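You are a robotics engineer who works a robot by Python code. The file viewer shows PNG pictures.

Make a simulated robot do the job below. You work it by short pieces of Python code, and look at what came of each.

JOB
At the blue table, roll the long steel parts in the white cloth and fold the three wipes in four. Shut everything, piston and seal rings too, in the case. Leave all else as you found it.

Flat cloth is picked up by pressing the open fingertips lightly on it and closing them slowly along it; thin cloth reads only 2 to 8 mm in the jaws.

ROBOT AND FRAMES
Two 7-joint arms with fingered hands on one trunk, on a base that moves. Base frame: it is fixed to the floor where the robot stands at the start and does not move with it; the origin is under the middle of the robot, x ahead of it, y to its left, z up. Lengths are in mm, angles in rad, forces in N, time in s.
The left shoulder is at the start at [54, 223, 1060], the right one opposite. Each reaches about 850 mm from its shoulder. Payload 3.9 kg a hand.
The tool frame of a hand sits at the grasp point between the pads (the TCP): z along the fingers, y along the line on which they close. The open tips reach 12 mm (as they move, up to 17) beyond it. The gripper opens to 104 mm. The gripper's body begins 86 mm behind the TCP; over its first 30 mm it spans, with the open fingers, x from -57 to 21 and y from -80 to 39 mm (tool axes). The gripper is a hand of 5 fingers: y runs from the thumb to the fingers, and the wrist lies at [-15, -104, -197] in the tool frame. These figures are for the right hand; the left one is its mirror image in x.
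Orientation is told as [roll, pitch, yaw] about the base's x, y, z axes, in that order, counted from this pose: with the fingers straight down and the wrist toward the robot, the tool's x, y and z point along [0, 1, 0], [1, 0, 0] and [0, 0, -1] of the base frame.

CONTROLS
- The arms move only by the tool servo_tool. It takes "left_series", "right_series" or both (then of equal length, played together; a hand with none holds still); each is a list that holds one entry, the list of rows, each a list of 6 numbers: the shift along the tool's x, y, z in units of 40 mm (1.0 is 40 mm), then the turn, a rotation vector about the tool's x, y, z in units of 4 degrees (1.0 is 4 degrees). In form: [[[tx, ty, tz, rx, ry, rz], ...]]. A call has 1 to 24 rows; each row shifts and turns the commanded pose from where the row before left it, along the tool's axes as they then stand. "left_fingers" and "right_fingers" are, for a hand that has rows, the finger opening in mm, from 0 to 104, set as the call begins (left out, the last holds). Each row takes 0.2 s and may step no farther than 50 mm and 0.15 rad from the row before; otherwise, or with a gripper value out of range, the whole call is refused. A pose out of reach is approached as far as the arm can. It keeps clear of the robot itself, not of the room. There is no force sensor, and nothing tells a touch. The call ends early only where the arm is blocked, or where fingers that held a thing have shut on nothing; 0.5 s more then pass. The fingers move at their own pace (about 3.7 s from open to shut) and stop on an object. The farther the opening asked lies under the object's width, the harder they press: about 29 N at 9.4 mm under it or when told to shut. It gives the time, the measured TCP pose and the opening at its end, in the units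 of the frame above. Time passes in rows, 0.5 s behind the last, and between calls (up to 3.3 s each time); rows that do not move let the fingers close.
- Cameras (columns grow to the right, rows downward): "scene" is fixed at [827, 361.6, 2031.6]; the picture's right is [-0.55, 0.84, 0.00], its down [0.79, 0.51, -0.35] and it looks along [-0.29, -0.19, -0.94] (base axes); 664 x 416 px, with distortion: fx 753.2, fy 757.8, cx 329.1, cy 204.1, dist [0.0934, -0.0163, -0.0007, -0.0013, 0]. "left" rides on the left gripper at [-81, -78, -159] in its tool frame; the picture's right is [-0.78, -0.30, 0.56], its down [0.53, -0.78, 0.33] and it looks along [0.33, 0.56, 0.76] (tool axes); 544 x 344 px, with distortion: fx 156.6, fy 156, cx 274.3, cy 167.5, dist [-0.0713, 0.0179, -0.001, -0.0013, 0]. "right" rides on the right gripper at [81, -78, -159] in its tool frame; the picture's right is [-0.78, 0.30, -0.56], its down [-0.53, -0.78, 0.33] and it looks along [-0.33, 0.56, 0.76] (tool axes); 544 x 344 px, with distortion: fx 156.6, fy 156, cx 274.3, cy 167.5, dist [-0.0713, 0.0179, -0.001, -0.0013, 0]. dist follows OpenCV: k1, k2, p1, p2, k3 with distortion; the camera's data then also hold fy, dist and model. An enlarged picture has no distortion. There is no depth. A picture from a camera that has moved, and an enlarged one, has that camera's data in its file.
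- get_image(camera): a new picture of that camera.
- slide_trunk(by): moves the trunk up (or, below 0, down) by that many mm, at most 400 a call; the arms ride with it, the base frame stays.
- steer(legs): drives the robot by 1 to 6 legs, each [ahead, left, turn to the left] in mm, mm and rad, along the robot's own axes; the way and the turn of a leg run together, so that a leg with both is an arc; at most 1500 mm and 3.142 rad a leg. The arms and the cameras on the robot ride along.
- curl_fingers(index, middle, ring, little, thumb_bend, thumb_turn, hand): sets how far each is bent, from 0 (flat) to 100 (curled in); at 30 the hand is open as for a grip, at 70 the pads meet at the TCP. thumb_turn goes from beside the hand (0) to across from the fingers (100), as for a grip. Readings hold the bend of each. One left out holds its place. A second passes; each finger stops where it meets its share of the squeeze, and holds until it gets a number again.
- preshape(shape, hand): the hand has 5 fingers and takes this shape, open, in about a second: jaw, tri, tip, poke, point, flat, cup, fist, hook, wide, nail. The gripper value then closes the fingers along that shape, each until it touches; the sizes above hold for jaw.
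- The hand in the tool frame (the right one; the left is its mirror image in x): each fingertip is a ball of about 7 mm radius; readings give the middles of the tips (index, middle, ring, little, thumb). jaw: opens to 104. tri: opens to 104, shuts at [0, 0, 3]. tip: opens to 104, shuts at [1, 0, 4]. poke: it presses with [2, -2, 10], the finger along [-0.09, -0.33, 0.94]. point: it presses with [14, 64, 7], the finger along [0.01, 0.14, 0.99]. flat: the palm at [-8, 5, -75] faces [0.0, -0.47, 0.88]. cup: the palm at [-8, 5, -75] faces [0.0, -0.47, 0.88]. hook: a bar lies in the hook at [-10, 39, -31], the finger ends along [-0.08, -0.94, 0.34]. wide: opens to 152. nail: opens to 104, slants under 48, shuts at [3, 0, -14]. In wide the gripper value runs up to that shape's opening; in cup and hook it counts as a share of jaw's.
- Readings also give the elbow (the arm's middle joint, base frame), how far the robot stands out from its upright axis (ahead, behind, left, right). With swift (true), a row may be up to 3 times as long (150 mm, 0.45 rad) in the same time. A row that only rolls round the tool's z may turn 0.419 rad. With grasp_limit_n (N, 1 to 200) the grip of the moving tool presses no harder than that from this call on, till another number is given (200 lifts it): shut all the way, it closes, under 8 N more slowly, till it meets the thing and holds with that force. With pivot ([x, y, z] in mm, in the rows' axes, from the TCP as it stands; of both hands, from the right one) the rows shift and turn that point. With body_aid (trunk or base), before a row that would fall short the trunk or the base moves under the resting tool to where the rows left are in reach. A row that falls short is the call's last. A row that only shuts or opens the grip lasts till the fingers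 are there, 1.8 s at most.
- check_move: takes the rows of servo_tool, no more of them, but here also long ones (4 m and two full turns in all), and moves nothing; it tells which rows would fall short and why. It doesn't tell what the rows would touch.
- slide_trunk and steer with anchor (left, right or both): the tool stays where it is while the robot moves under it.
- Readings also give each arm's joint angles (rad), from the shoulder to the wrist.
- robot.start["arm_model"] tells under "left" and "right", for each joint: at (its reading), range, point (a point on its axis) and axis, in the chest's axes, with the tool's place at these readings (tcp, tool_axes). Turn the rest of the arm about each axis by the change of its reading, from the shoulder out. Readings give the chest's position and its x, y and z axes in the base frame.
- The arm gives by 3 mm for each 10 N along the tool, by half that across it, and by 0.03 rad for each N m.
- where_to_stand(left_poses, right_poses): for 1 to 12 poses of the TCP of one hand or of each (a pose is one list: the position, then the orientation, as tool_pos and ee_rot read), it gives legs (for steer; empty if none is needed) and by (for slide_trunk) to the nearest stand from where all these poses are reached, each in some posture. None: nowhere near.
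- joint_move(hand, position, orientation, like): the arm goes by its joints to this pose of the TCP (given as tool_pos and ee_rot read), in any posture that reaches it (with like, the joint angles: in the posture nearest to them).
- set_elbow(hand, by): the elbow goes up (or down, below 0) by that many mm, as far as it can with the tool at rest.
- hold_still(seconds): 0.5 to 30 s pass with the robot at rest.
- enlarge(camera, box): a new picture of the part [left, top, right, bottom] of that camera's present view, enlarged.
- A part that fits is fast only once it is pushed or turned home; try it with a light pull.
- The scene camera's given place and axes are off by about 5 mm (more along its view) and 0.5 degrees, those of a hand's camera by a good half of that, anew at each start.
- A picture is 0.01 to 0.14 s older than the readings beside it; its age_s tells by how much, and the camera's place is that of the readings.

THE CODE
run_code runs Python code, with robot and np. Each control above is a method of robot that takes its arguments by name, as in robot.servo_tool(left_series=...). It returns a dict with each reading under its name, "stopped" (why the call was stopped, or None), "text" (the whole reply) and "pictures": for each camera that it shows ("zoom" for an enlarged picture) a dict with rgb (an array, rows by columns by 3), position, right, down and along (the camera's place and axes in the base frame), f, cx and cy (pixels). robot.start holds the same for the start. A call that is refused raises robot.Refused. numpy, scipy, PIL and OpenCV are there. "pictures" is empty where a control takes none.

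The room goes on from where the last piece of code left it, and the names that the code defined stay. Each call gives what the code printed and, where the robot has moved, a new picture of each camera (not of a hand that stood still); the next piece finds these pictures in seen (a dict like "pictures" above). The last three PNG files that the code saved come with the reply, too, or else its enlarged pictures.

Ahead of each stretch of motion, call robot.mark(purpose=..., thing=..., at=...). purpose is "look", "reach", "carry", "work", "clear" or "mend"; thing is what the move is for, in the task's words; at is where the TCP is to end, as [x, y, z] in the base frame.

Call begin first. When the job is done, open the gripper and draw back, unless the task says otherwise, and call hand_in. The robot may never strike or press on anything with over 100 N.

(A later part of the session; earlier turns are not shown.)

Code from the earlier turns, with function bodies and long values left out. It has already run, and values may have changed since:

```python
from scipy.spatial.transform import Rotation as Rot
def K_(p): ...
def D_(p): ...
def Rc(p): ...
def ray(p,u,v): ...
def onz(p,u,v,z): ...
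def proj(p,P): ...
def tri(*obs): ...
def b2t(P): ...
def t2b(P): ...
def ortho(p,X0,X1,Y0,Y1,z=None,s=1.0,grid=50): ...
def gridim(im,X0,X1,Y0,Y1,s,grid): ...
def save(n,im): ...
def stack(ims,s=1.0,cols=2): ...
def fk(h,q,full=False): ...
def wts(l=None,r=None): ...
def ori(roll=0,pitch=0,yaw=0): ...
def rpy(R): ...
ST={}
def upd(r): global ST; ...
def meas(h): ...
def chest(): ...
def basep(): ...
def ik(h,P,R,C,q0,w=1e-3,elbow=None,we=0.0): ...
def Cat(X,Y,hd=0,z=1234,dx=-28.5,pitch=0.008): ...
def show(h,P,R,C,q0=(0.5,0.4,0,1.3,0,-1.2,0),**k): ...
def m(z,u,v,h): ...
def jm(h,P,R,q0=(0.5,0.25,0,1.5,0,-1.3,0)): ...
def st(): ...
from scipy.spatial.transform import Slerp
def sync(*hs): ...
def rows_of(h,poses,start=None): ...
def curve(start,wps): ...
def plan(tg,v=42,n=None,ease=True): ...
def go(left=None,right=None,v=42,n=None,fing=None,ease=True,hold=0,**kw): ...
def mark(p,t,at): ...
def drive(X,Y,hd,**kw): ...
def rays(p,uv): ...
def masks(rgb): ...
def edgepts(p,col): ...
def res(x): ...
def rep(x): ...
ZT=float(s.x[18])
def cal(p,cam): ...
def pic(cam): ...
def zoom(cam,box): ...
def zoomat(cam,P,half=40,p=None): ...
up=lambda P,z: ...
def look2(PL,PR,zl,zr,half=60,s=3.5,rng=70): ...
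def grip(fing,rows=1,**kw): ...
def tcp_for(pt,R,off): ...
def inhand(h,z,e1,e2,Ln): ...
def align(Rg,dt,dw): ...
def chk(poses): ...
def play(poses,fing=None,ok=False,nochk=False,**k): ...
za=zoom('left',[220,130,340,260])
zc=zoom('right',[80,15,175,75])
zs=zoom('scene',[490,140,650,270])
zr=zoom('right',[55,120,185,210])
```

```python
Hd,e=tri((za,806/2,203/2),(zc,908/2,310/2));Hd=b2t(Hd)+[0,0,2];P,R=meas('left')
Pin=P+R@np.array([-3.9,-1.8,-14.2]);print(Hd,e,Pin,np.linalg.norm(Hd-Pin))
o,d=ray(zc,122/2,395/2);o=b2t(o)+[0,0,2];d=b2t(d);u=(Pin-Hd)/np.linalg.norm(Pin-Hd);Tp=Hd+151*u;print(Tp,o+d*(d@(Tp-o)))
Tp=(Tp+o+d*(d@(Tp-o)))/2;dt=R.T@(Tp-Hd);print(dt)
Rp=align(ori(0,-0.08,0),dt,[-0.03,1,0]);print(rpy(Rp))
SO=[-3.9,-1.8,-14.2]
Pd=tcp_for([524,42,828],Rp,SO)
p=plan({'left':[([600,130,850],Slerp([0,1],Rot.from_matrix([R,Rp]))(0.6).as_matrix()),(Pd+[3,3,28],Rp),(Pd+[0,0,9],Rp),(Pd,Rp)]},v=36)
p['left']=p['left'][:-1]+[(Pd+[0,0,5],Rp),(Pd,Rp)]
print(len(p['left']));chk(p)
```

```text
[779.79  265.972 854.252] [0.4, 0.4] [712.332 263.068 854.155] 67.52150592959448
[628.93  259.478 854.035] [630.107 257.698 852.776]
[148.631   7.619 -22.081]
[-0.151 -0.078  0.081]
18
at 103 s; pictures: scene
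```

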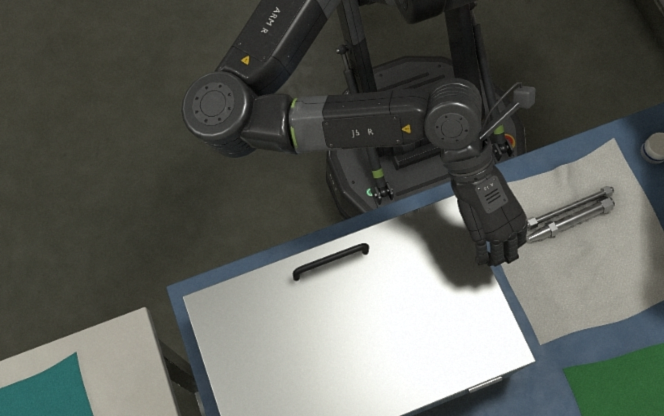

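```python
mark('carry','spindle',Pd)
r=play(p,ok=True);print(ST['left_fingertips'])
za=zoom('left',[220,130,340,260]);zr=zoom('right',[55,120,185,210]);save('a',stack([za['rgb'],zr['rgb']],1.3,2))
```

```text
left at [526.4  43.9 813.9] [-0.15  -0.075  0.085] err [-0.4 -0.1  0.3] w 4.1 q [ 0.69  0.33 -1.22  1.91  0.06 -1.52  1.39] elb [317. 365. 946.]
[[-4.2, 8.0, -13.0], [9.1, -2.9, -58.3], [24.6, -4.1, -66.0], [37.0, -4.8, -71.4], [-3.4, -12.6, -14.6]]
at 107 s; pictures: scene, left, a.png
```

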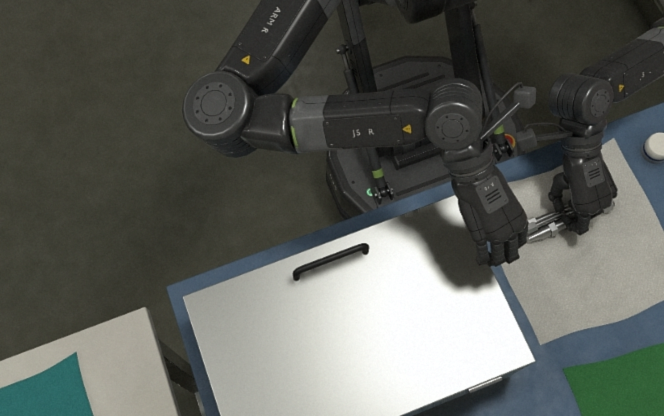

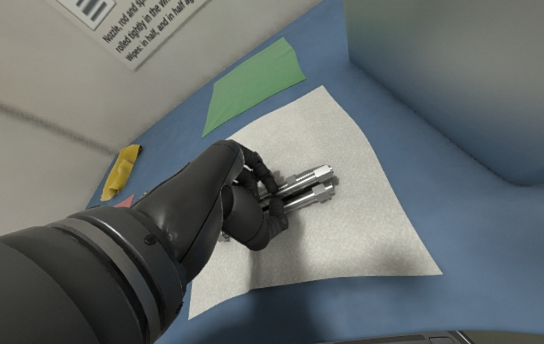

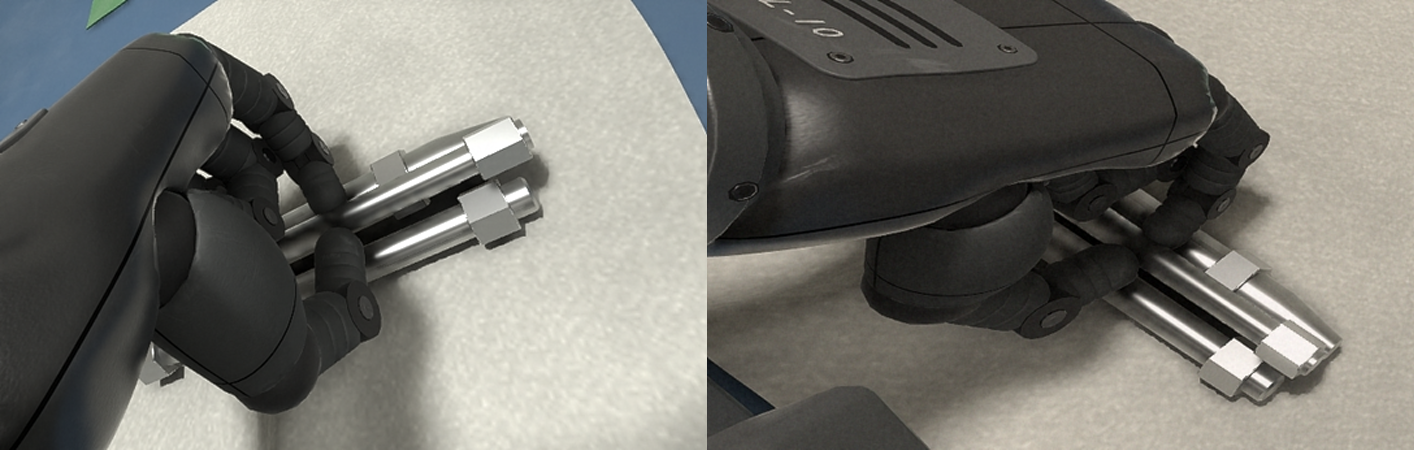

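```python
mark('clear','spindle',[470,165,875])
r=grip({'left':22},grasp_limit_n=200)
r=go(left=[(Pd+[0,2,30],Rp),([470,165,875],ori(0,0,-0.12))],v=36)
r=upd(robot.preshape(shape='tri',hand='left'))
zs=zoom('scene',[465,125,664,290]);zr=zoom('right',[0,90,240,275]);zl=zoom('left',[180,100,480,330])
save('o1',np.vstack([ortho(zs,400,580,-110,230,z=ZT+1,s=3,grid=20),ortho(zr,400,580,-110,230,z=ZT+1,s=3,grid=20)]))
save('a',stack([zoom('right',[55,120,185,210])['rgb']],1.6,1))
```

```text
left at [526.   43.4 814.1] [-0.15  -0.075  0.086] err [-0.8 -0.6  0.5] w 21.3 q [ 0.69  0.32 -1.22  1.91  0.06 -1.52  1.39] elb [317. 365. 946.]
left at [470.3 164.3 875.1] [ 0.002  0.    -0.114] err [ 0.3 -0.7  0.1] w 21.3 q [ 0.72  0.7  -1.1   2.32  0.37 -1.63  1.14] elb [293. 475. 995.]
at 112 s; pictures: scene, left, o1.png, a.png
```

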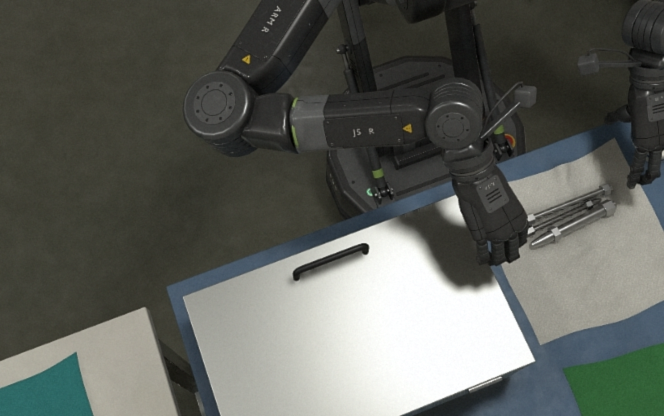

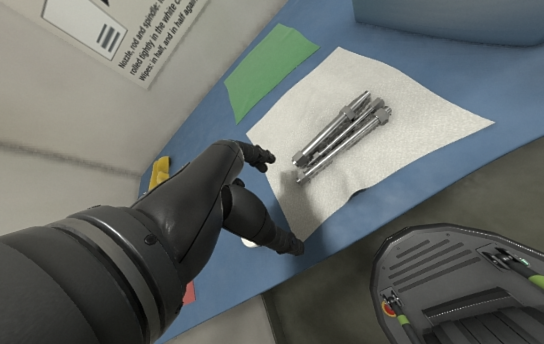

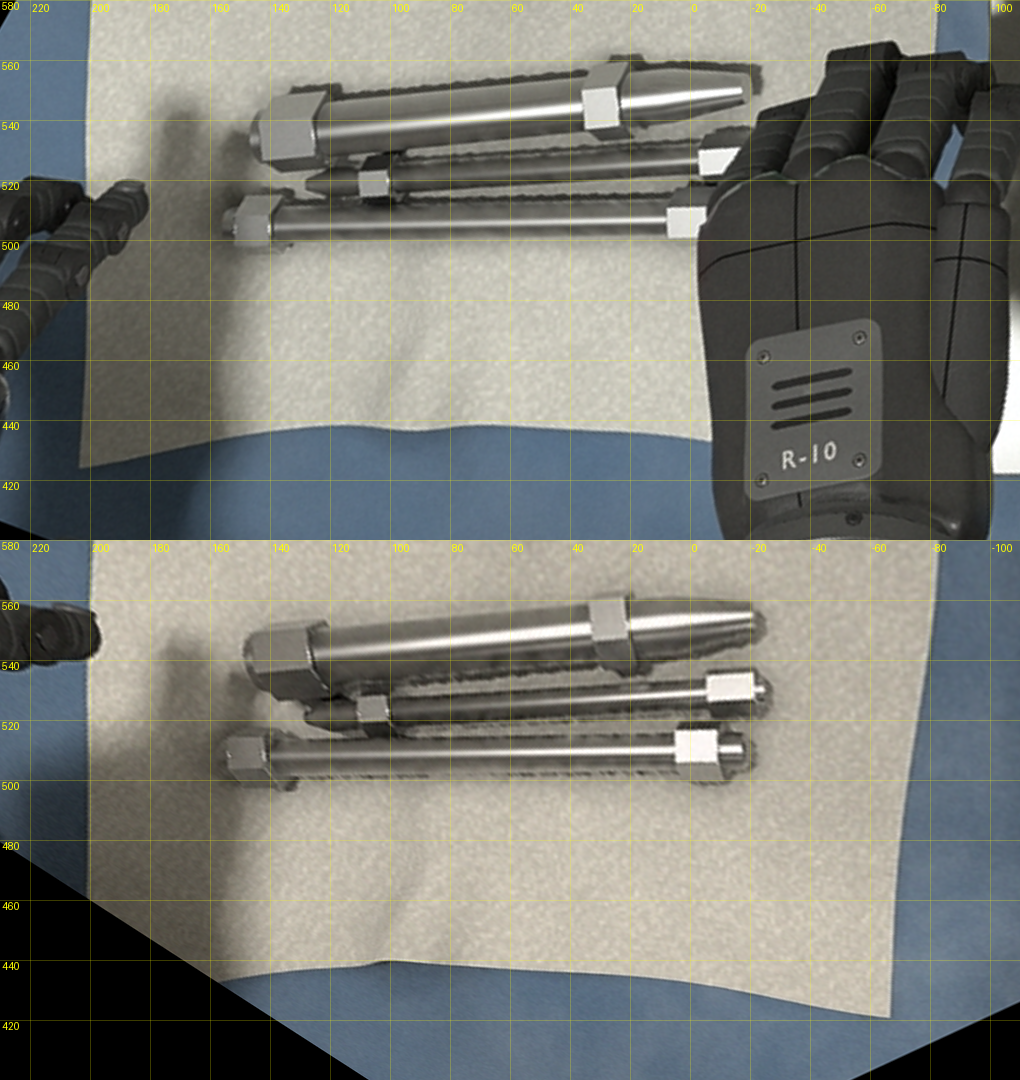

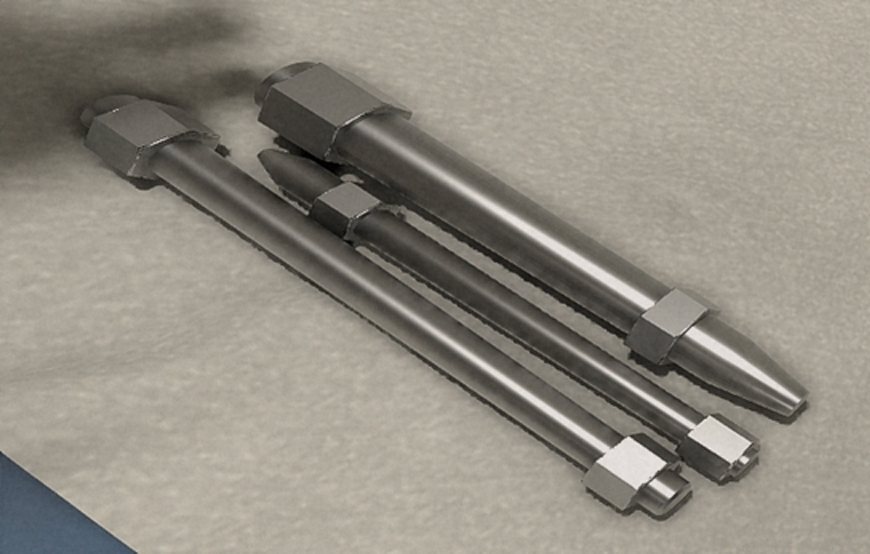

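```python
sync()
RL=ori(0,0,-0.25);RR=ori(0,0,0.25)
PL=np.array([457,158,0.]);PR=np.array([452,-30,0.])
mark('reach','white cloth',up(PL,812))
p=plan({'left':[([465,162,872],RL),([459,159,850],RL),(up(PL,830),RL)],'right':[([500,-50,985],RR),([458,-33,890],RR),(up(PR,830),RR)]},n=14)
for z in(821,815,812): p['left'].append((up(PL,z),RL));p['right'].append((up(PR,z),RR))
r=play(p,fing={'left':24,'right':24});print(ST['left_fingertips'],ST['right_fingertips'])
def hands(s=1.3):
    za=zoom('left',[215,125,345,265]);zb=zoom('right',[200,125,330,265]);save('a',stack([za['rgb'],zb['rgb']],s,2));return za,zb
hands();
```

```text
left at [456.  159.1 812.5] [-0.003  0.003 -0.252] err [-1.   1.1  0.5] w 22.4 q [ 0.61  0.75 -1.18  2.24  0.26 -1.37  1.07] elb [264. 486. 985.]
right at [452.4 -29.8 812.1] [ 0.002 -0.002  0.251] err [0.4 0.2 0.1] w 24.0 q [ 0.83  0.72 -1.44  2.23  0.27 -1.38  1.26] elb [ 305. -370. 1013.]
[[-8.7, 18.7, 3.9], [8.8, 19.5, 4.0], [25.5, -7.3, -54.8], [36.6, -8.1, -61.6], [-0.6, -19.6, 2.6]] [[5.7, 19.5, 4.1], [-10.9, 18.9, 3.8], [-27.8, 18.8, -0.3], [-43.6, 21.7, -11.5], [0.5, -20.0, 3.6]]
at 116 s; pictures: scene, right, left, a.png
```

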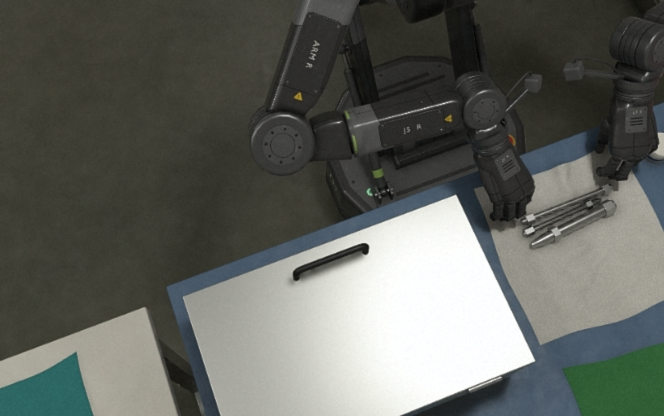

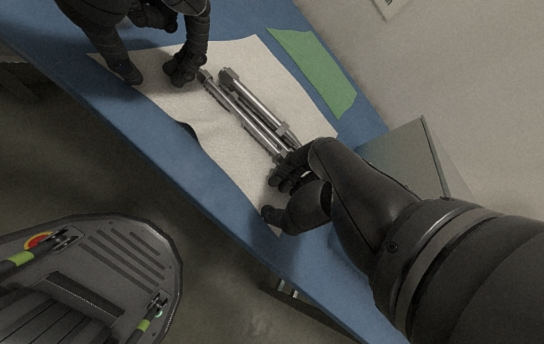

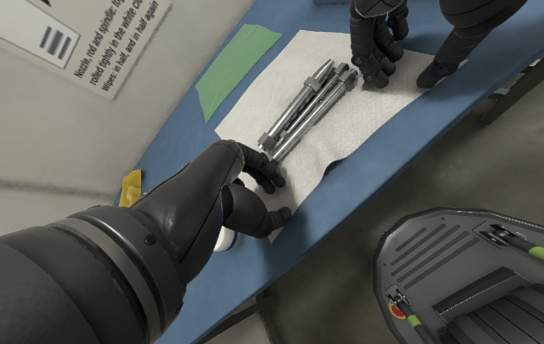

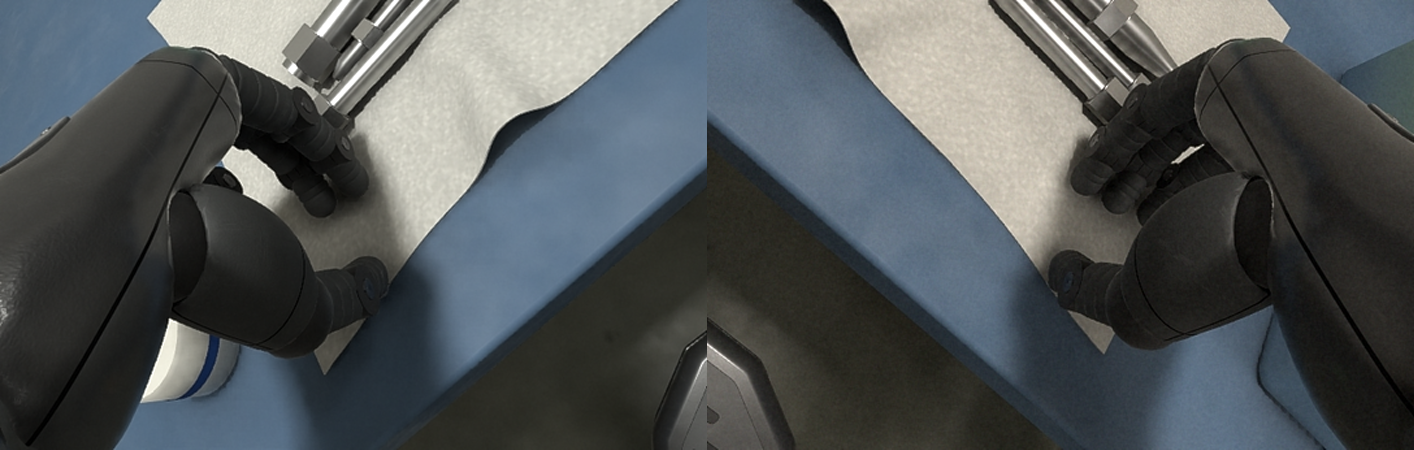

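```python
mark('reach','white cloth',up(PL,810.5))
r=play({'left':[(up(PL,810.5),RL)]*8,'right':[(up(PR,810.2),RR)]*8},fing={'left':0,'right':0},grasp_limit_n=12);print(ST['left_fingertips'],ST['right_fingertips'])
za,zb=hands()
mark('work','white cloth',up(PL,835))
r=go(left=[(up(PL,832)+[12,0,0],RL)],right=[(up(PR,832)+[12,0,0],RR)],n=3,ok=True);print(ST['left_fingertips'],ST['right_fingertips'])
zc,zd=hands();save('a',stack([z['rgb'] for z in(za,zb,zc,zd)],1.3,2))
```

```text
left at [456.  158.7 812.4] [-0.005  0.002 -0.252] err [-1.   0.7  1.9] w 0.0 q [ 0.61  0.75 -1.18  2.24  0.26 -1.37  1.07] elb [264. 486. 985.]
right at [453.5 -28.5 813. ] [ 0.002 -0.005  0.252] err [1.5 1.5 2.8] w 0.0 q [ 0.83  0.72 -1.44  2.22  0.27 -1.38  1.26] elb [ 306. -369. 1013.]
[[-9.4, 3.2, 3.5], [10.4, 2.1, 4.3], [24.6, -6.9, -60.2], [36.3, -7.6, -65.9], [0.1, -6.4, 3.7]] [[5.1, 5.8, 4.7], [-10.6, 2.0, 4.7], [-27.8, 0.0, 0.7], [-43.5, 1.6, -12.2], [-0.8, -7.0, 4.4]]
left at [467.8 158.6 832.2] [-0.004  0.005 -0.25 ] err [-1.2  0.6  0.2] w 0.0 q [ 0.66  0.74 -1.15  2.24  0.33 -1.41  1.04] elb [275. 484. 991.]
right at [464.6 -29.  831.5] [ 0.002 -0.002  0.25 ] err [ 0.6  1.  -0.5] w 0.0 q [ 0.87  0.71 -1.4   2.23  0.34 -1.4   1.23] elb [ 314. -368. 1021.]
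[[-9.4, 3.2, 3.5], [9.9, 1.5, 3.2], [24.5, -4.5, -65.9], [36.8, -4.9, -70.2], [0.8, -5.5, 3.6]] [[5.1, 5.8, 4.7], [-11.4, 1.4, 4.8], [-27.8, 0.0, 0.7], [-43.5, 1.6, -12.2], [-0.8, -7.0, 4.4]]
at 120 s; pictures: scene, right, left, a.png
```

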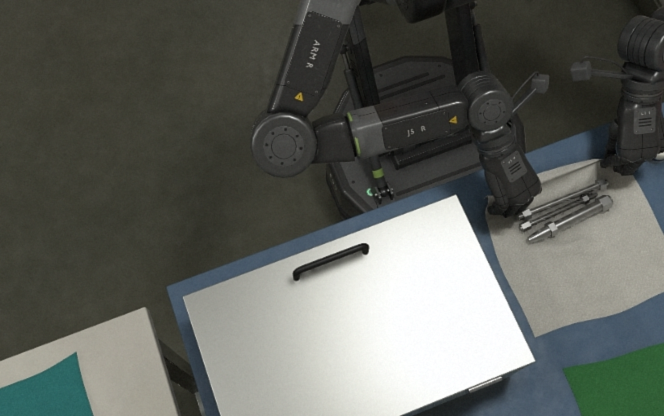

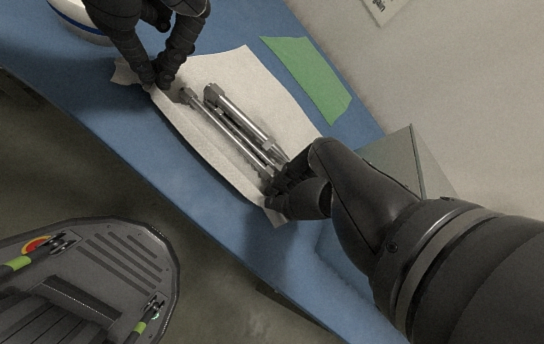

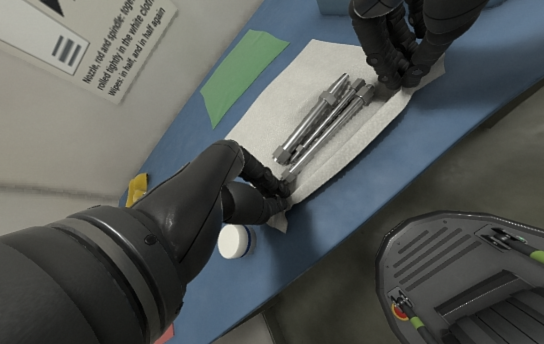

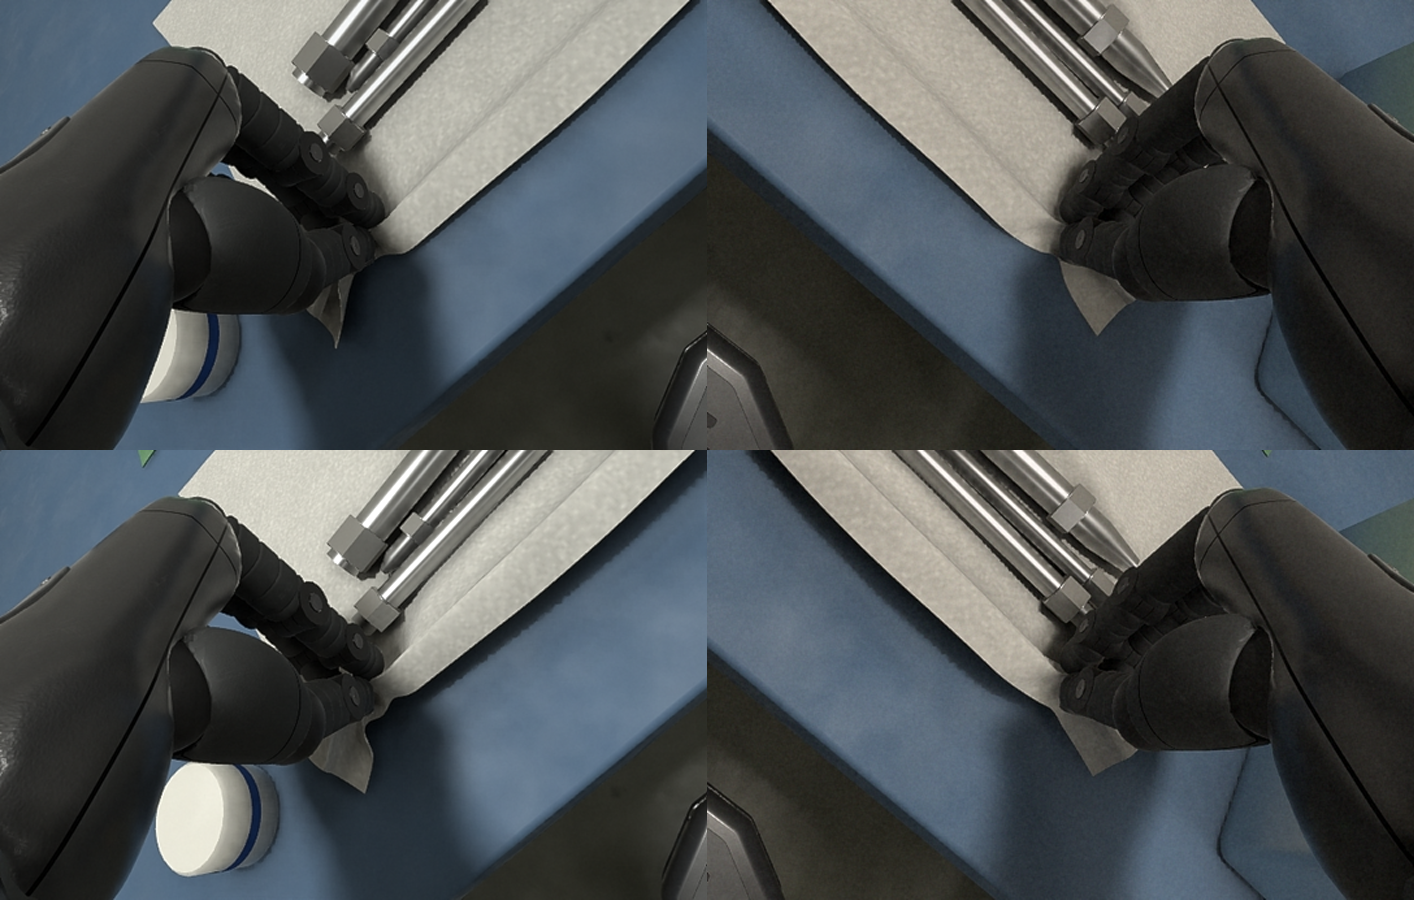

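```python
def both(wl,yl,yr,yaw=0.25):
    "wl: list of (X,z,pitch[,spread])"
    L_=[];R_=[]
    for w in wl:
        X,z,pt=w[:3];s=w[3] if len(w)>3 else 0
        Ry=Rot.from_euler('y',pt).as_matrix()
        L_.append(([X+2,yl+s,z],Ry@ori(0,0,-yaw)));R_.append(([X-2,yr-s,z],Ry@ori(0,0,yaw)))
    return dict(left=L_,right=R_)
mark('work','white cloth',[520,158,858])
r=go(**both([(485,854,0.2,1),(520,860,0.5,2)],158,-30),v=16,ok=True)
def wide(s=1.3):
    za=zoom('left',[200,40,440,250]);zb=zoom('right',[104,40,344,250]);zs=zoom('scene',[465,125,664,300]);save('a',stack([za['rgb'],zb['rgb']],s,2));save('b',zs['rgb']);return za,zb,zs
wide();
```

```text
left at [522.  160.6 859.8] [-0.138  0.482 -0.289] err [ 0.   0.6 -0.2] w 0.0 q [ 0.94  0.57 -1.02  1.76  1.03 -1.59  0.76] elb [ 349.  439. 1024.]
right at [518.3 -31.5 860.1] [0.133 0.483 0.282] err [0.3 0.5 0.1] w 0.0 q [ 1.09  0.57 -1.25  1.75  1.12 -1.48  0.88] elb [ 370. -330. 1059.]
at 124 s; pictures: scene, right, left, a.png, b.png
```

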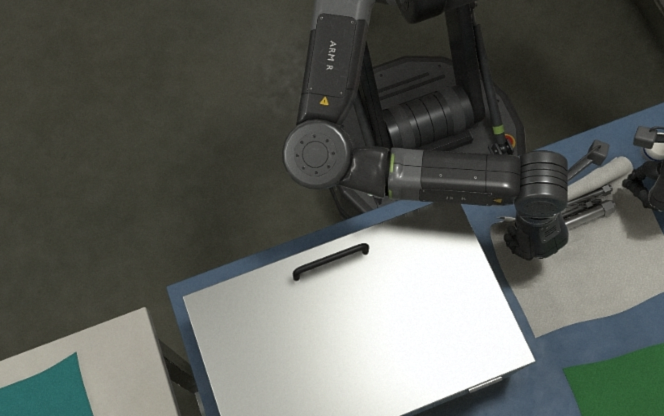

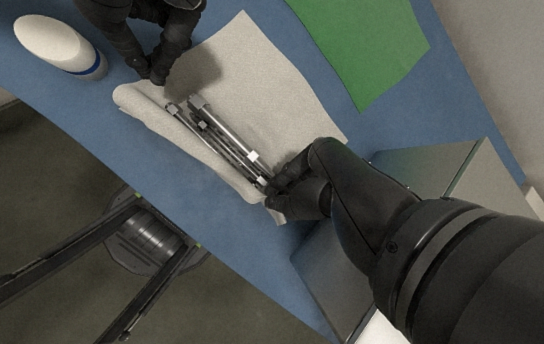

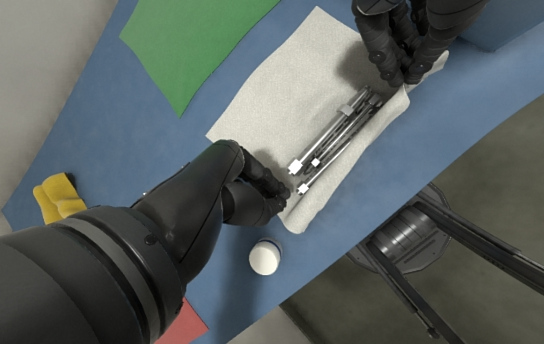

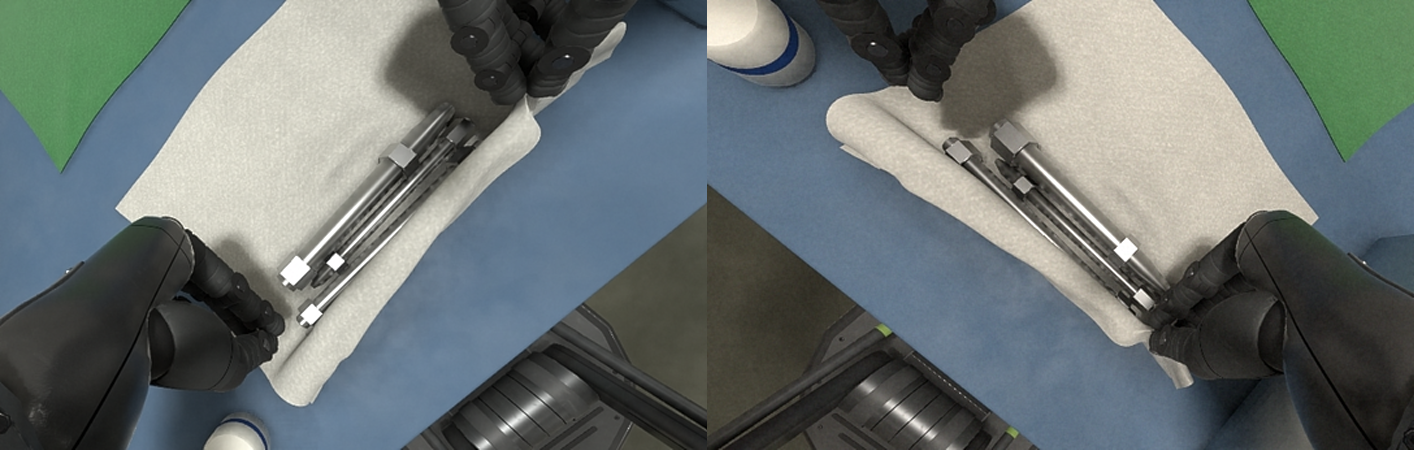

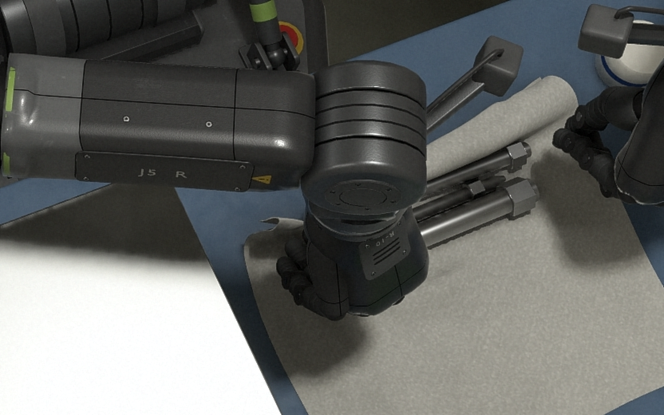

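```python
z1=zoom('left',[370,35,470,125]);z2=zoom('right',[225,160,315,240]);z3=zoom('right',[100,65,220,175]);z4=zoom('left',[255,140,375,250])
save('a',stack([z['rgb'] for z in(z1,z2,z3,z4)],1.3,2))
pl=pic('left');pr=pic('right');zl=zoom('left',[200,0,470,250]);zr=zoom('right',[90,0,350,240])
save('o1',np.hstack([ortho(zl,420,740,-110,230,z=ZT+15,s=2,grid=20),ortho(zr,420,740,-110,230,z=ZT+15,s=2,grid=20)]))
print(ST['right_fingertips'])
```

```text
[[5.1, 5.8, 4.7], [-10.8, 1.8, 4.1], [-27.8, 0.0, 0.7], [-43.5, 1.6, -12.2], [-0.8, -7.0, 4.4]]
at 125 s; pictures: a.png, o1.png
```

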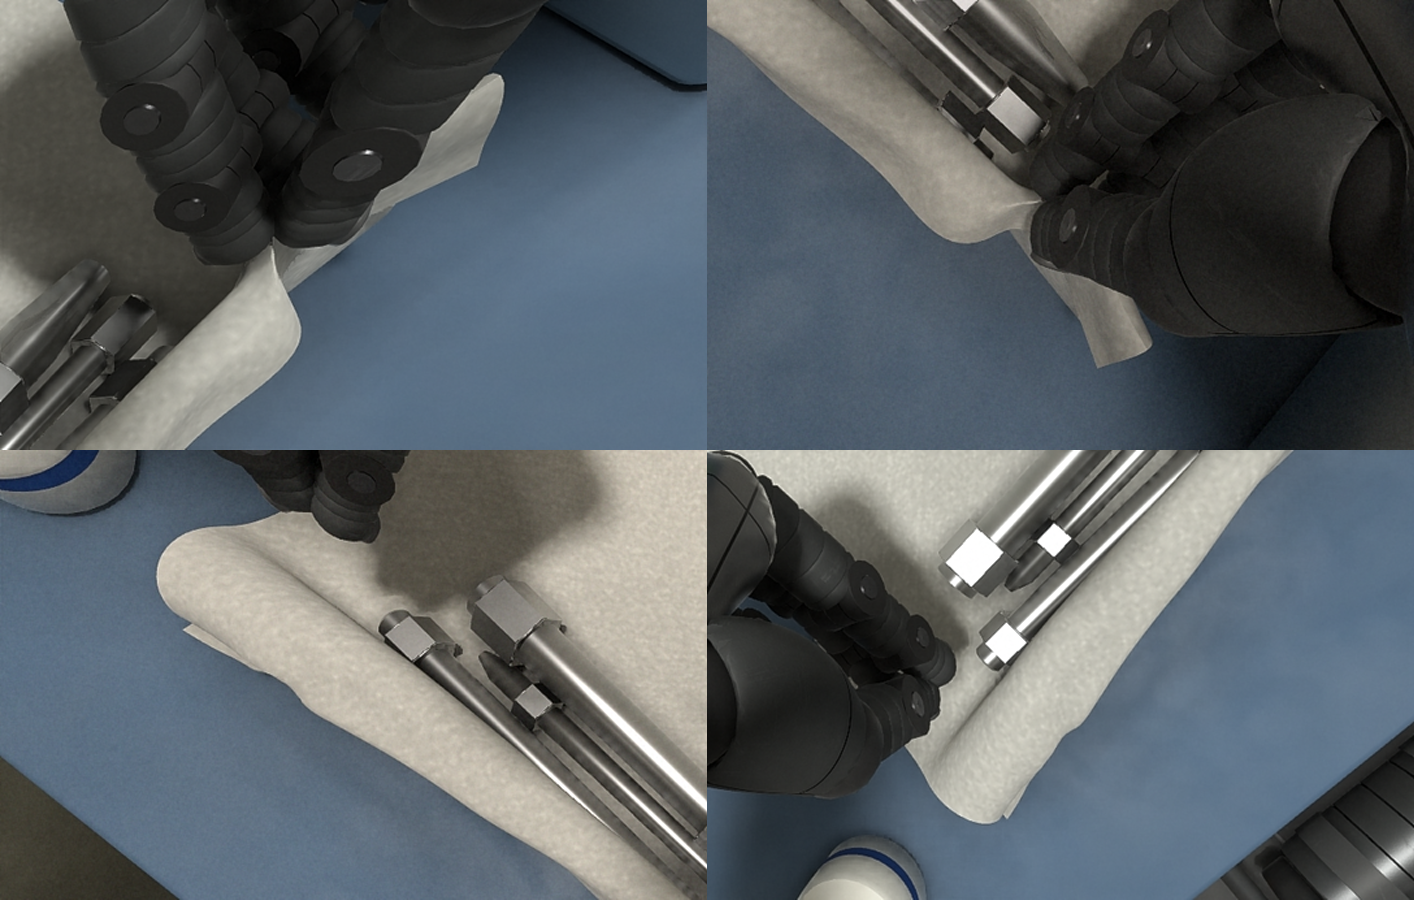

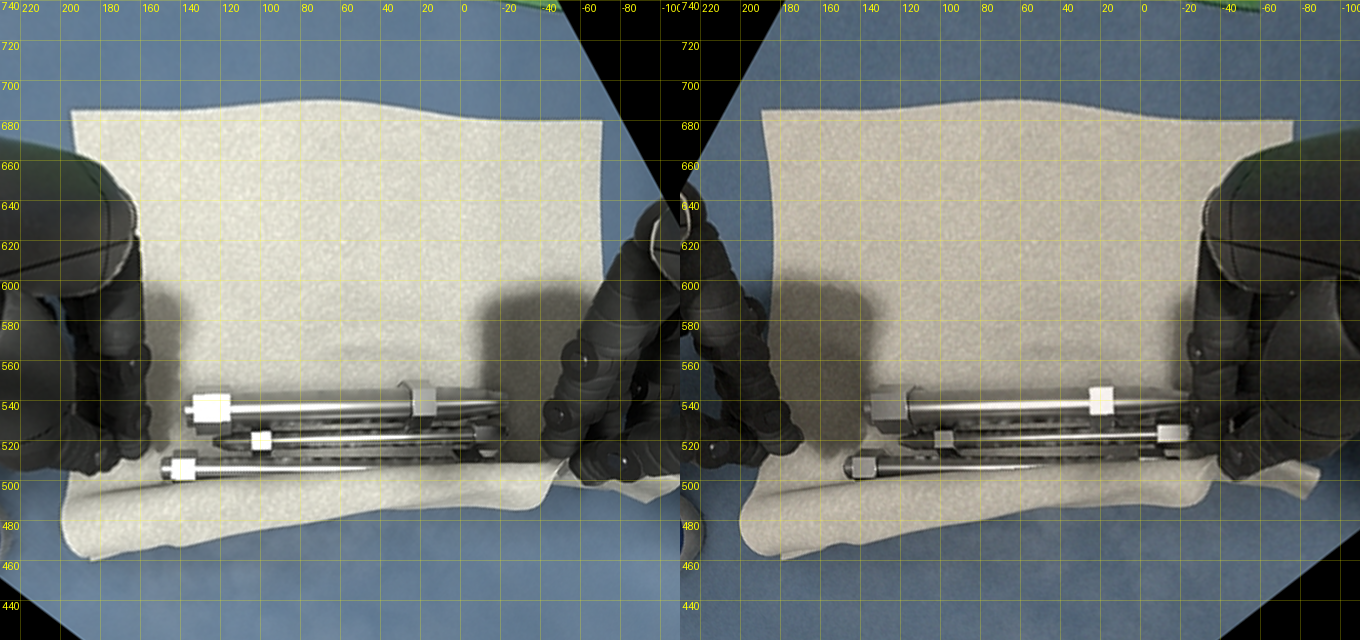

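```python
sync()
RL=ori(0,0,-0.15);PL=np.array([478,168,0.])
mark('mend','white cloth',up(PL,820))
r=go(left=[(up(PL,862),RL)],n=4)
r=upd(robot.preshape(shape='jaw',hand='left'))
p={'left':[(up(PL,862),RL)]*7+[(up(PL,z),RL) for z in(858,852,844,835,826,820)]}
r=play(p,fing={'left':40},grasp_limit_n=200)
z1=zoom('left',[225,140,345,260]);z3=zoom('right',[100,45,220,155]);save('a',stack([z['rgb'] for z in(z1,z3)],1.3,2))
```

```text
left at [477.3 167.  862.4] [ 0.003  0.    -0.149] err [-0.7 -1.   0.4] w 0.0 q [ 0.73  0.73 -1.13  2.28  0.38 -1.54  1.13] elb [ 290.  482. 1001.]
left at [477.8 167.  820.6] [ 0.002  0.    -0.149] err [-0.2 -1.   0.6] w 41.9 q [ 0.68  0.73 -1.19  2.21  0.28 -1.43  1.14] elb [279. 482. 991.]
at 132 s; pictures: scene, left, a.png
```

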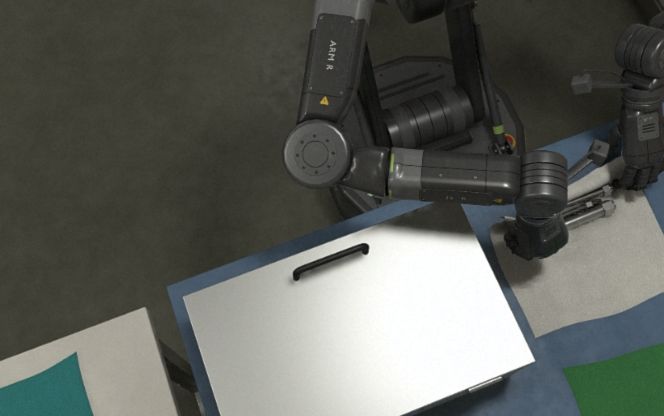

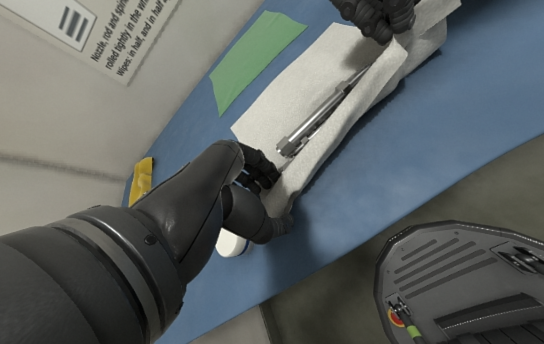

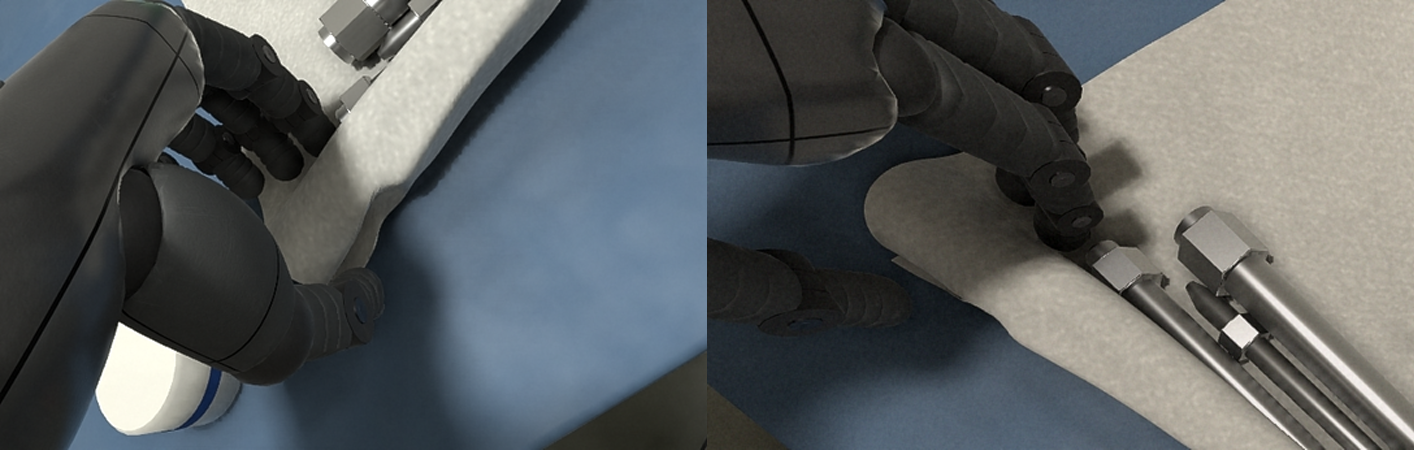

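```python
mark('reach','white cloth',up(PL,822)+[10,0,0])
p=plan({'left':[(up(PL,823)+[10,0,0],RL)]},n=7);p['left']+=[p['left'][-1]]*2
r=play(p,fing={'left':0});print(ST['left_fingertips'])
z1=zoom('left',[225,140,345,260]);z3=zoom('right',[100,45,220,155])
mark('work','white cloth',[520,165,856])
w=both([(500,845,0.25),(518,856,0.5)],165,-32)
r=go(left=w['left'],v=18,ok=True);print(ST['left_fingertips'])
za,zb,zs=wide();save('a',stack([z['rgb'] for z in(z1,z3,za,zb)],1.3,2))
```

```text
left at [487.  166.6 823.9] [ 0.002  0.    -0.149] err [-1.  -1.4  0.9] w 0.0 q [ 0.69  0.72 -1.18  2.18  0.3  -1.43  1.13] elb [283. 480. 993.]
[[-6.6, 3.0, 3.5], [11.7, 1.0, 4.5], [27.6, -0.5, -0.9], [42.8, 0.5, -12.3], [0.2, -10.3, 4.0]]
left at [518.9 163.5 856.3] [-0.134  0.485 -0.282] err [-1.1 -1.5  0.3] w 0.0 q [ 0.94  0.58 -1.04  1.77  1.03 -1.58  0.78] elb [ 348.  443. 1025.]
[[-6.3, 2.9, 4.4], [10.8, 0.1, 4.7], [27.6, -0.5, -0.9], [42.8, 0.5, -12.3], [0.4, -8.2, 2.8]]
at 138 s; pictures: scene, left, b.png, a.png
```

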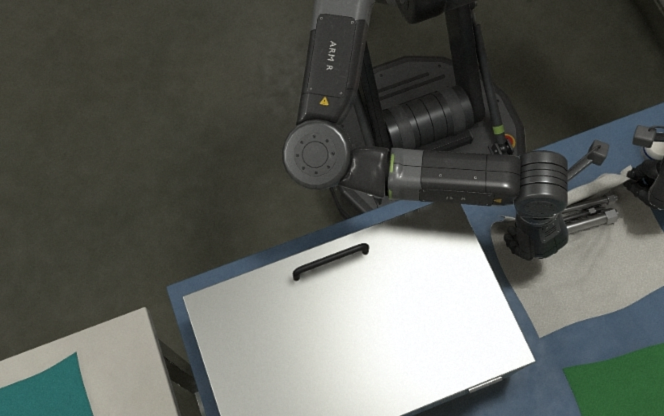

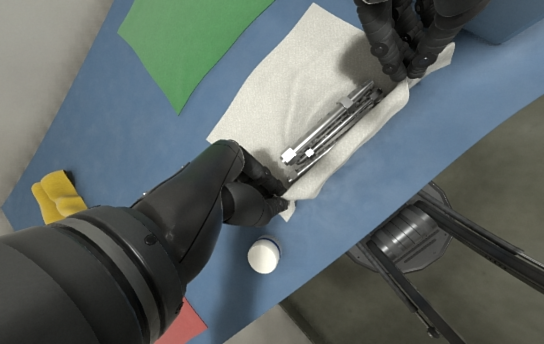

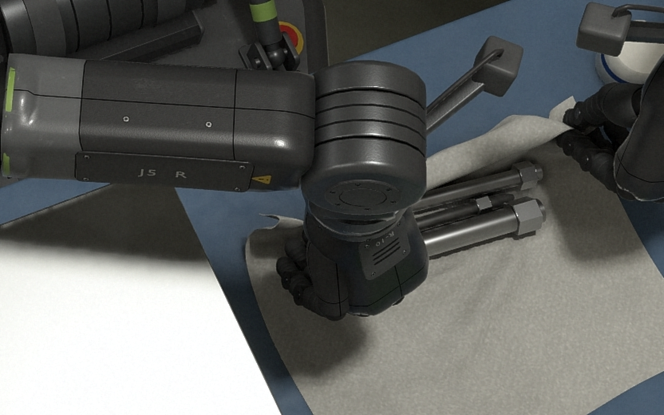

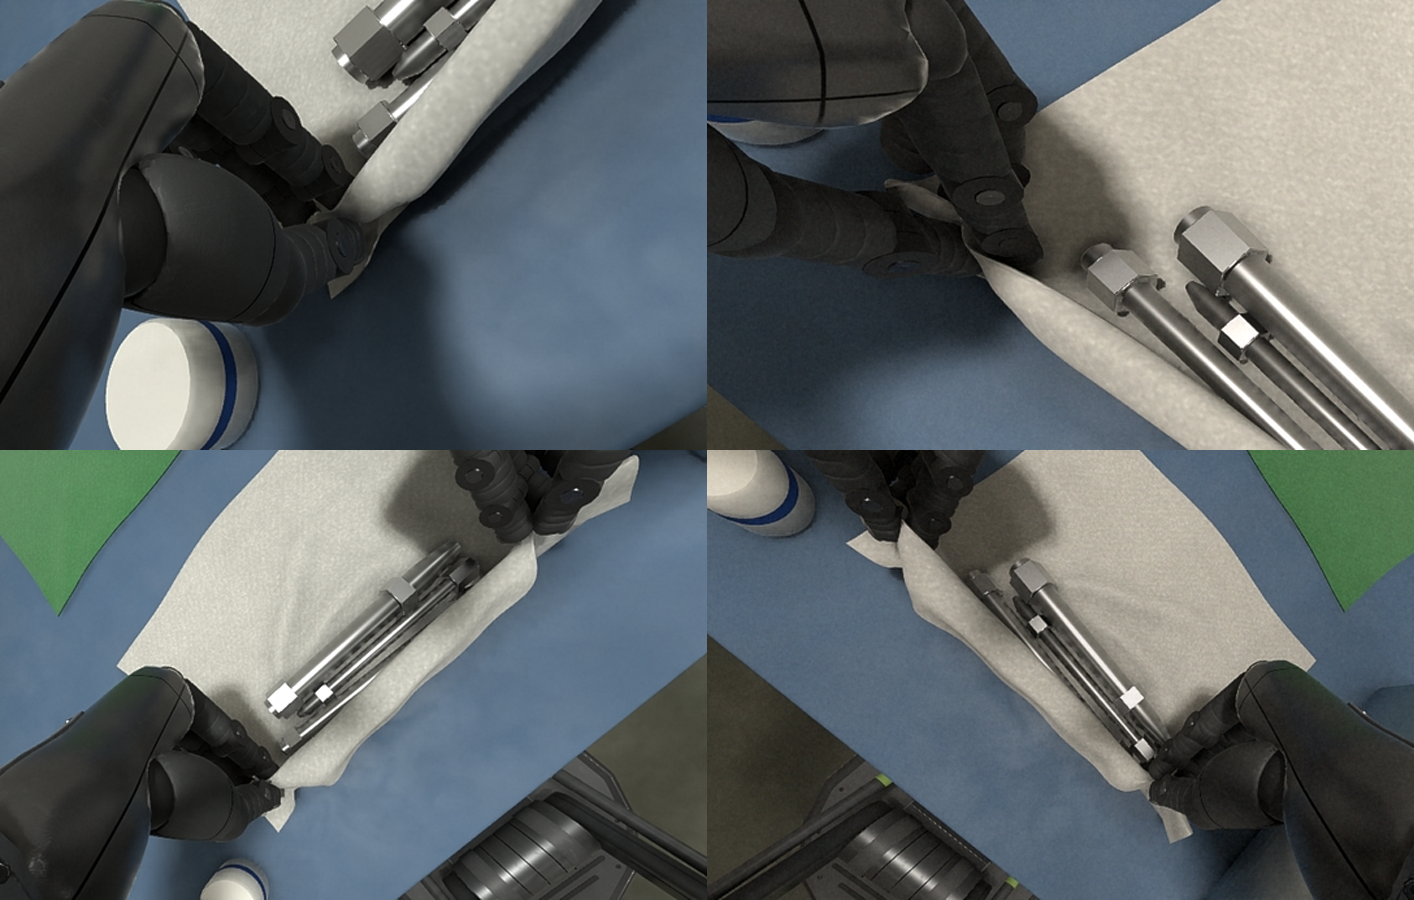

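```python
mark('work','white cloth',[520,168,890])
w=both([(522,888,0.5,2)],165,-32)
r=go(**w,n=6,ok=True,grasp_limit_n=200);print(ST['left_fingertips'],ST['right_fingertips'])
za,zb,zs=wide()
zl=zoom('left',[200,0,470,250]);zr=zoom('right',[90,0,350,240])
save('o1',np.hstack([ortho(zl,420,740,-110,230,z=ZT+12,s=2,grid=20),ortho(zr,420,740,-110,230,z=ZT+12,s=2,grid=20)]))
```

```text
left at [523.  165.3 888.5] [-0.133  0.483 -0.282] err [-1.  -1.7  0.5] w 0.0 q [ 1.    0.59 -1.03  1.78  1.09 -1.63  0.79] elb [ 357.  445. 1042.]
right at [520.6 -34.2 888.1] [0.133 0.484 0.28 ] err [ 0.6 -0.2  0.1] w 0.0 q [ 1.14  0.58 -1.22  1.77  1.16 -1.53  0.88] elb [ 374. -333. 1070.]
[[-6.3, 2.9, 4.4], [10.8, 0.1, 4.7], [27.6, -0.5, -0.9], [42.8, 0.5, -12.3], [0.4, -8.2, 2.8]] [[6.8, 1.2, 4.5], [-13.2, 2.7, 5.7], [-27.8, 0.0, 0.7], [-43.5, 1.6, -12.2], [-0.9, 2.8, 0.2]]
at 139 s; pictures: scene, right, left, a.png, b.png, o1.png
```

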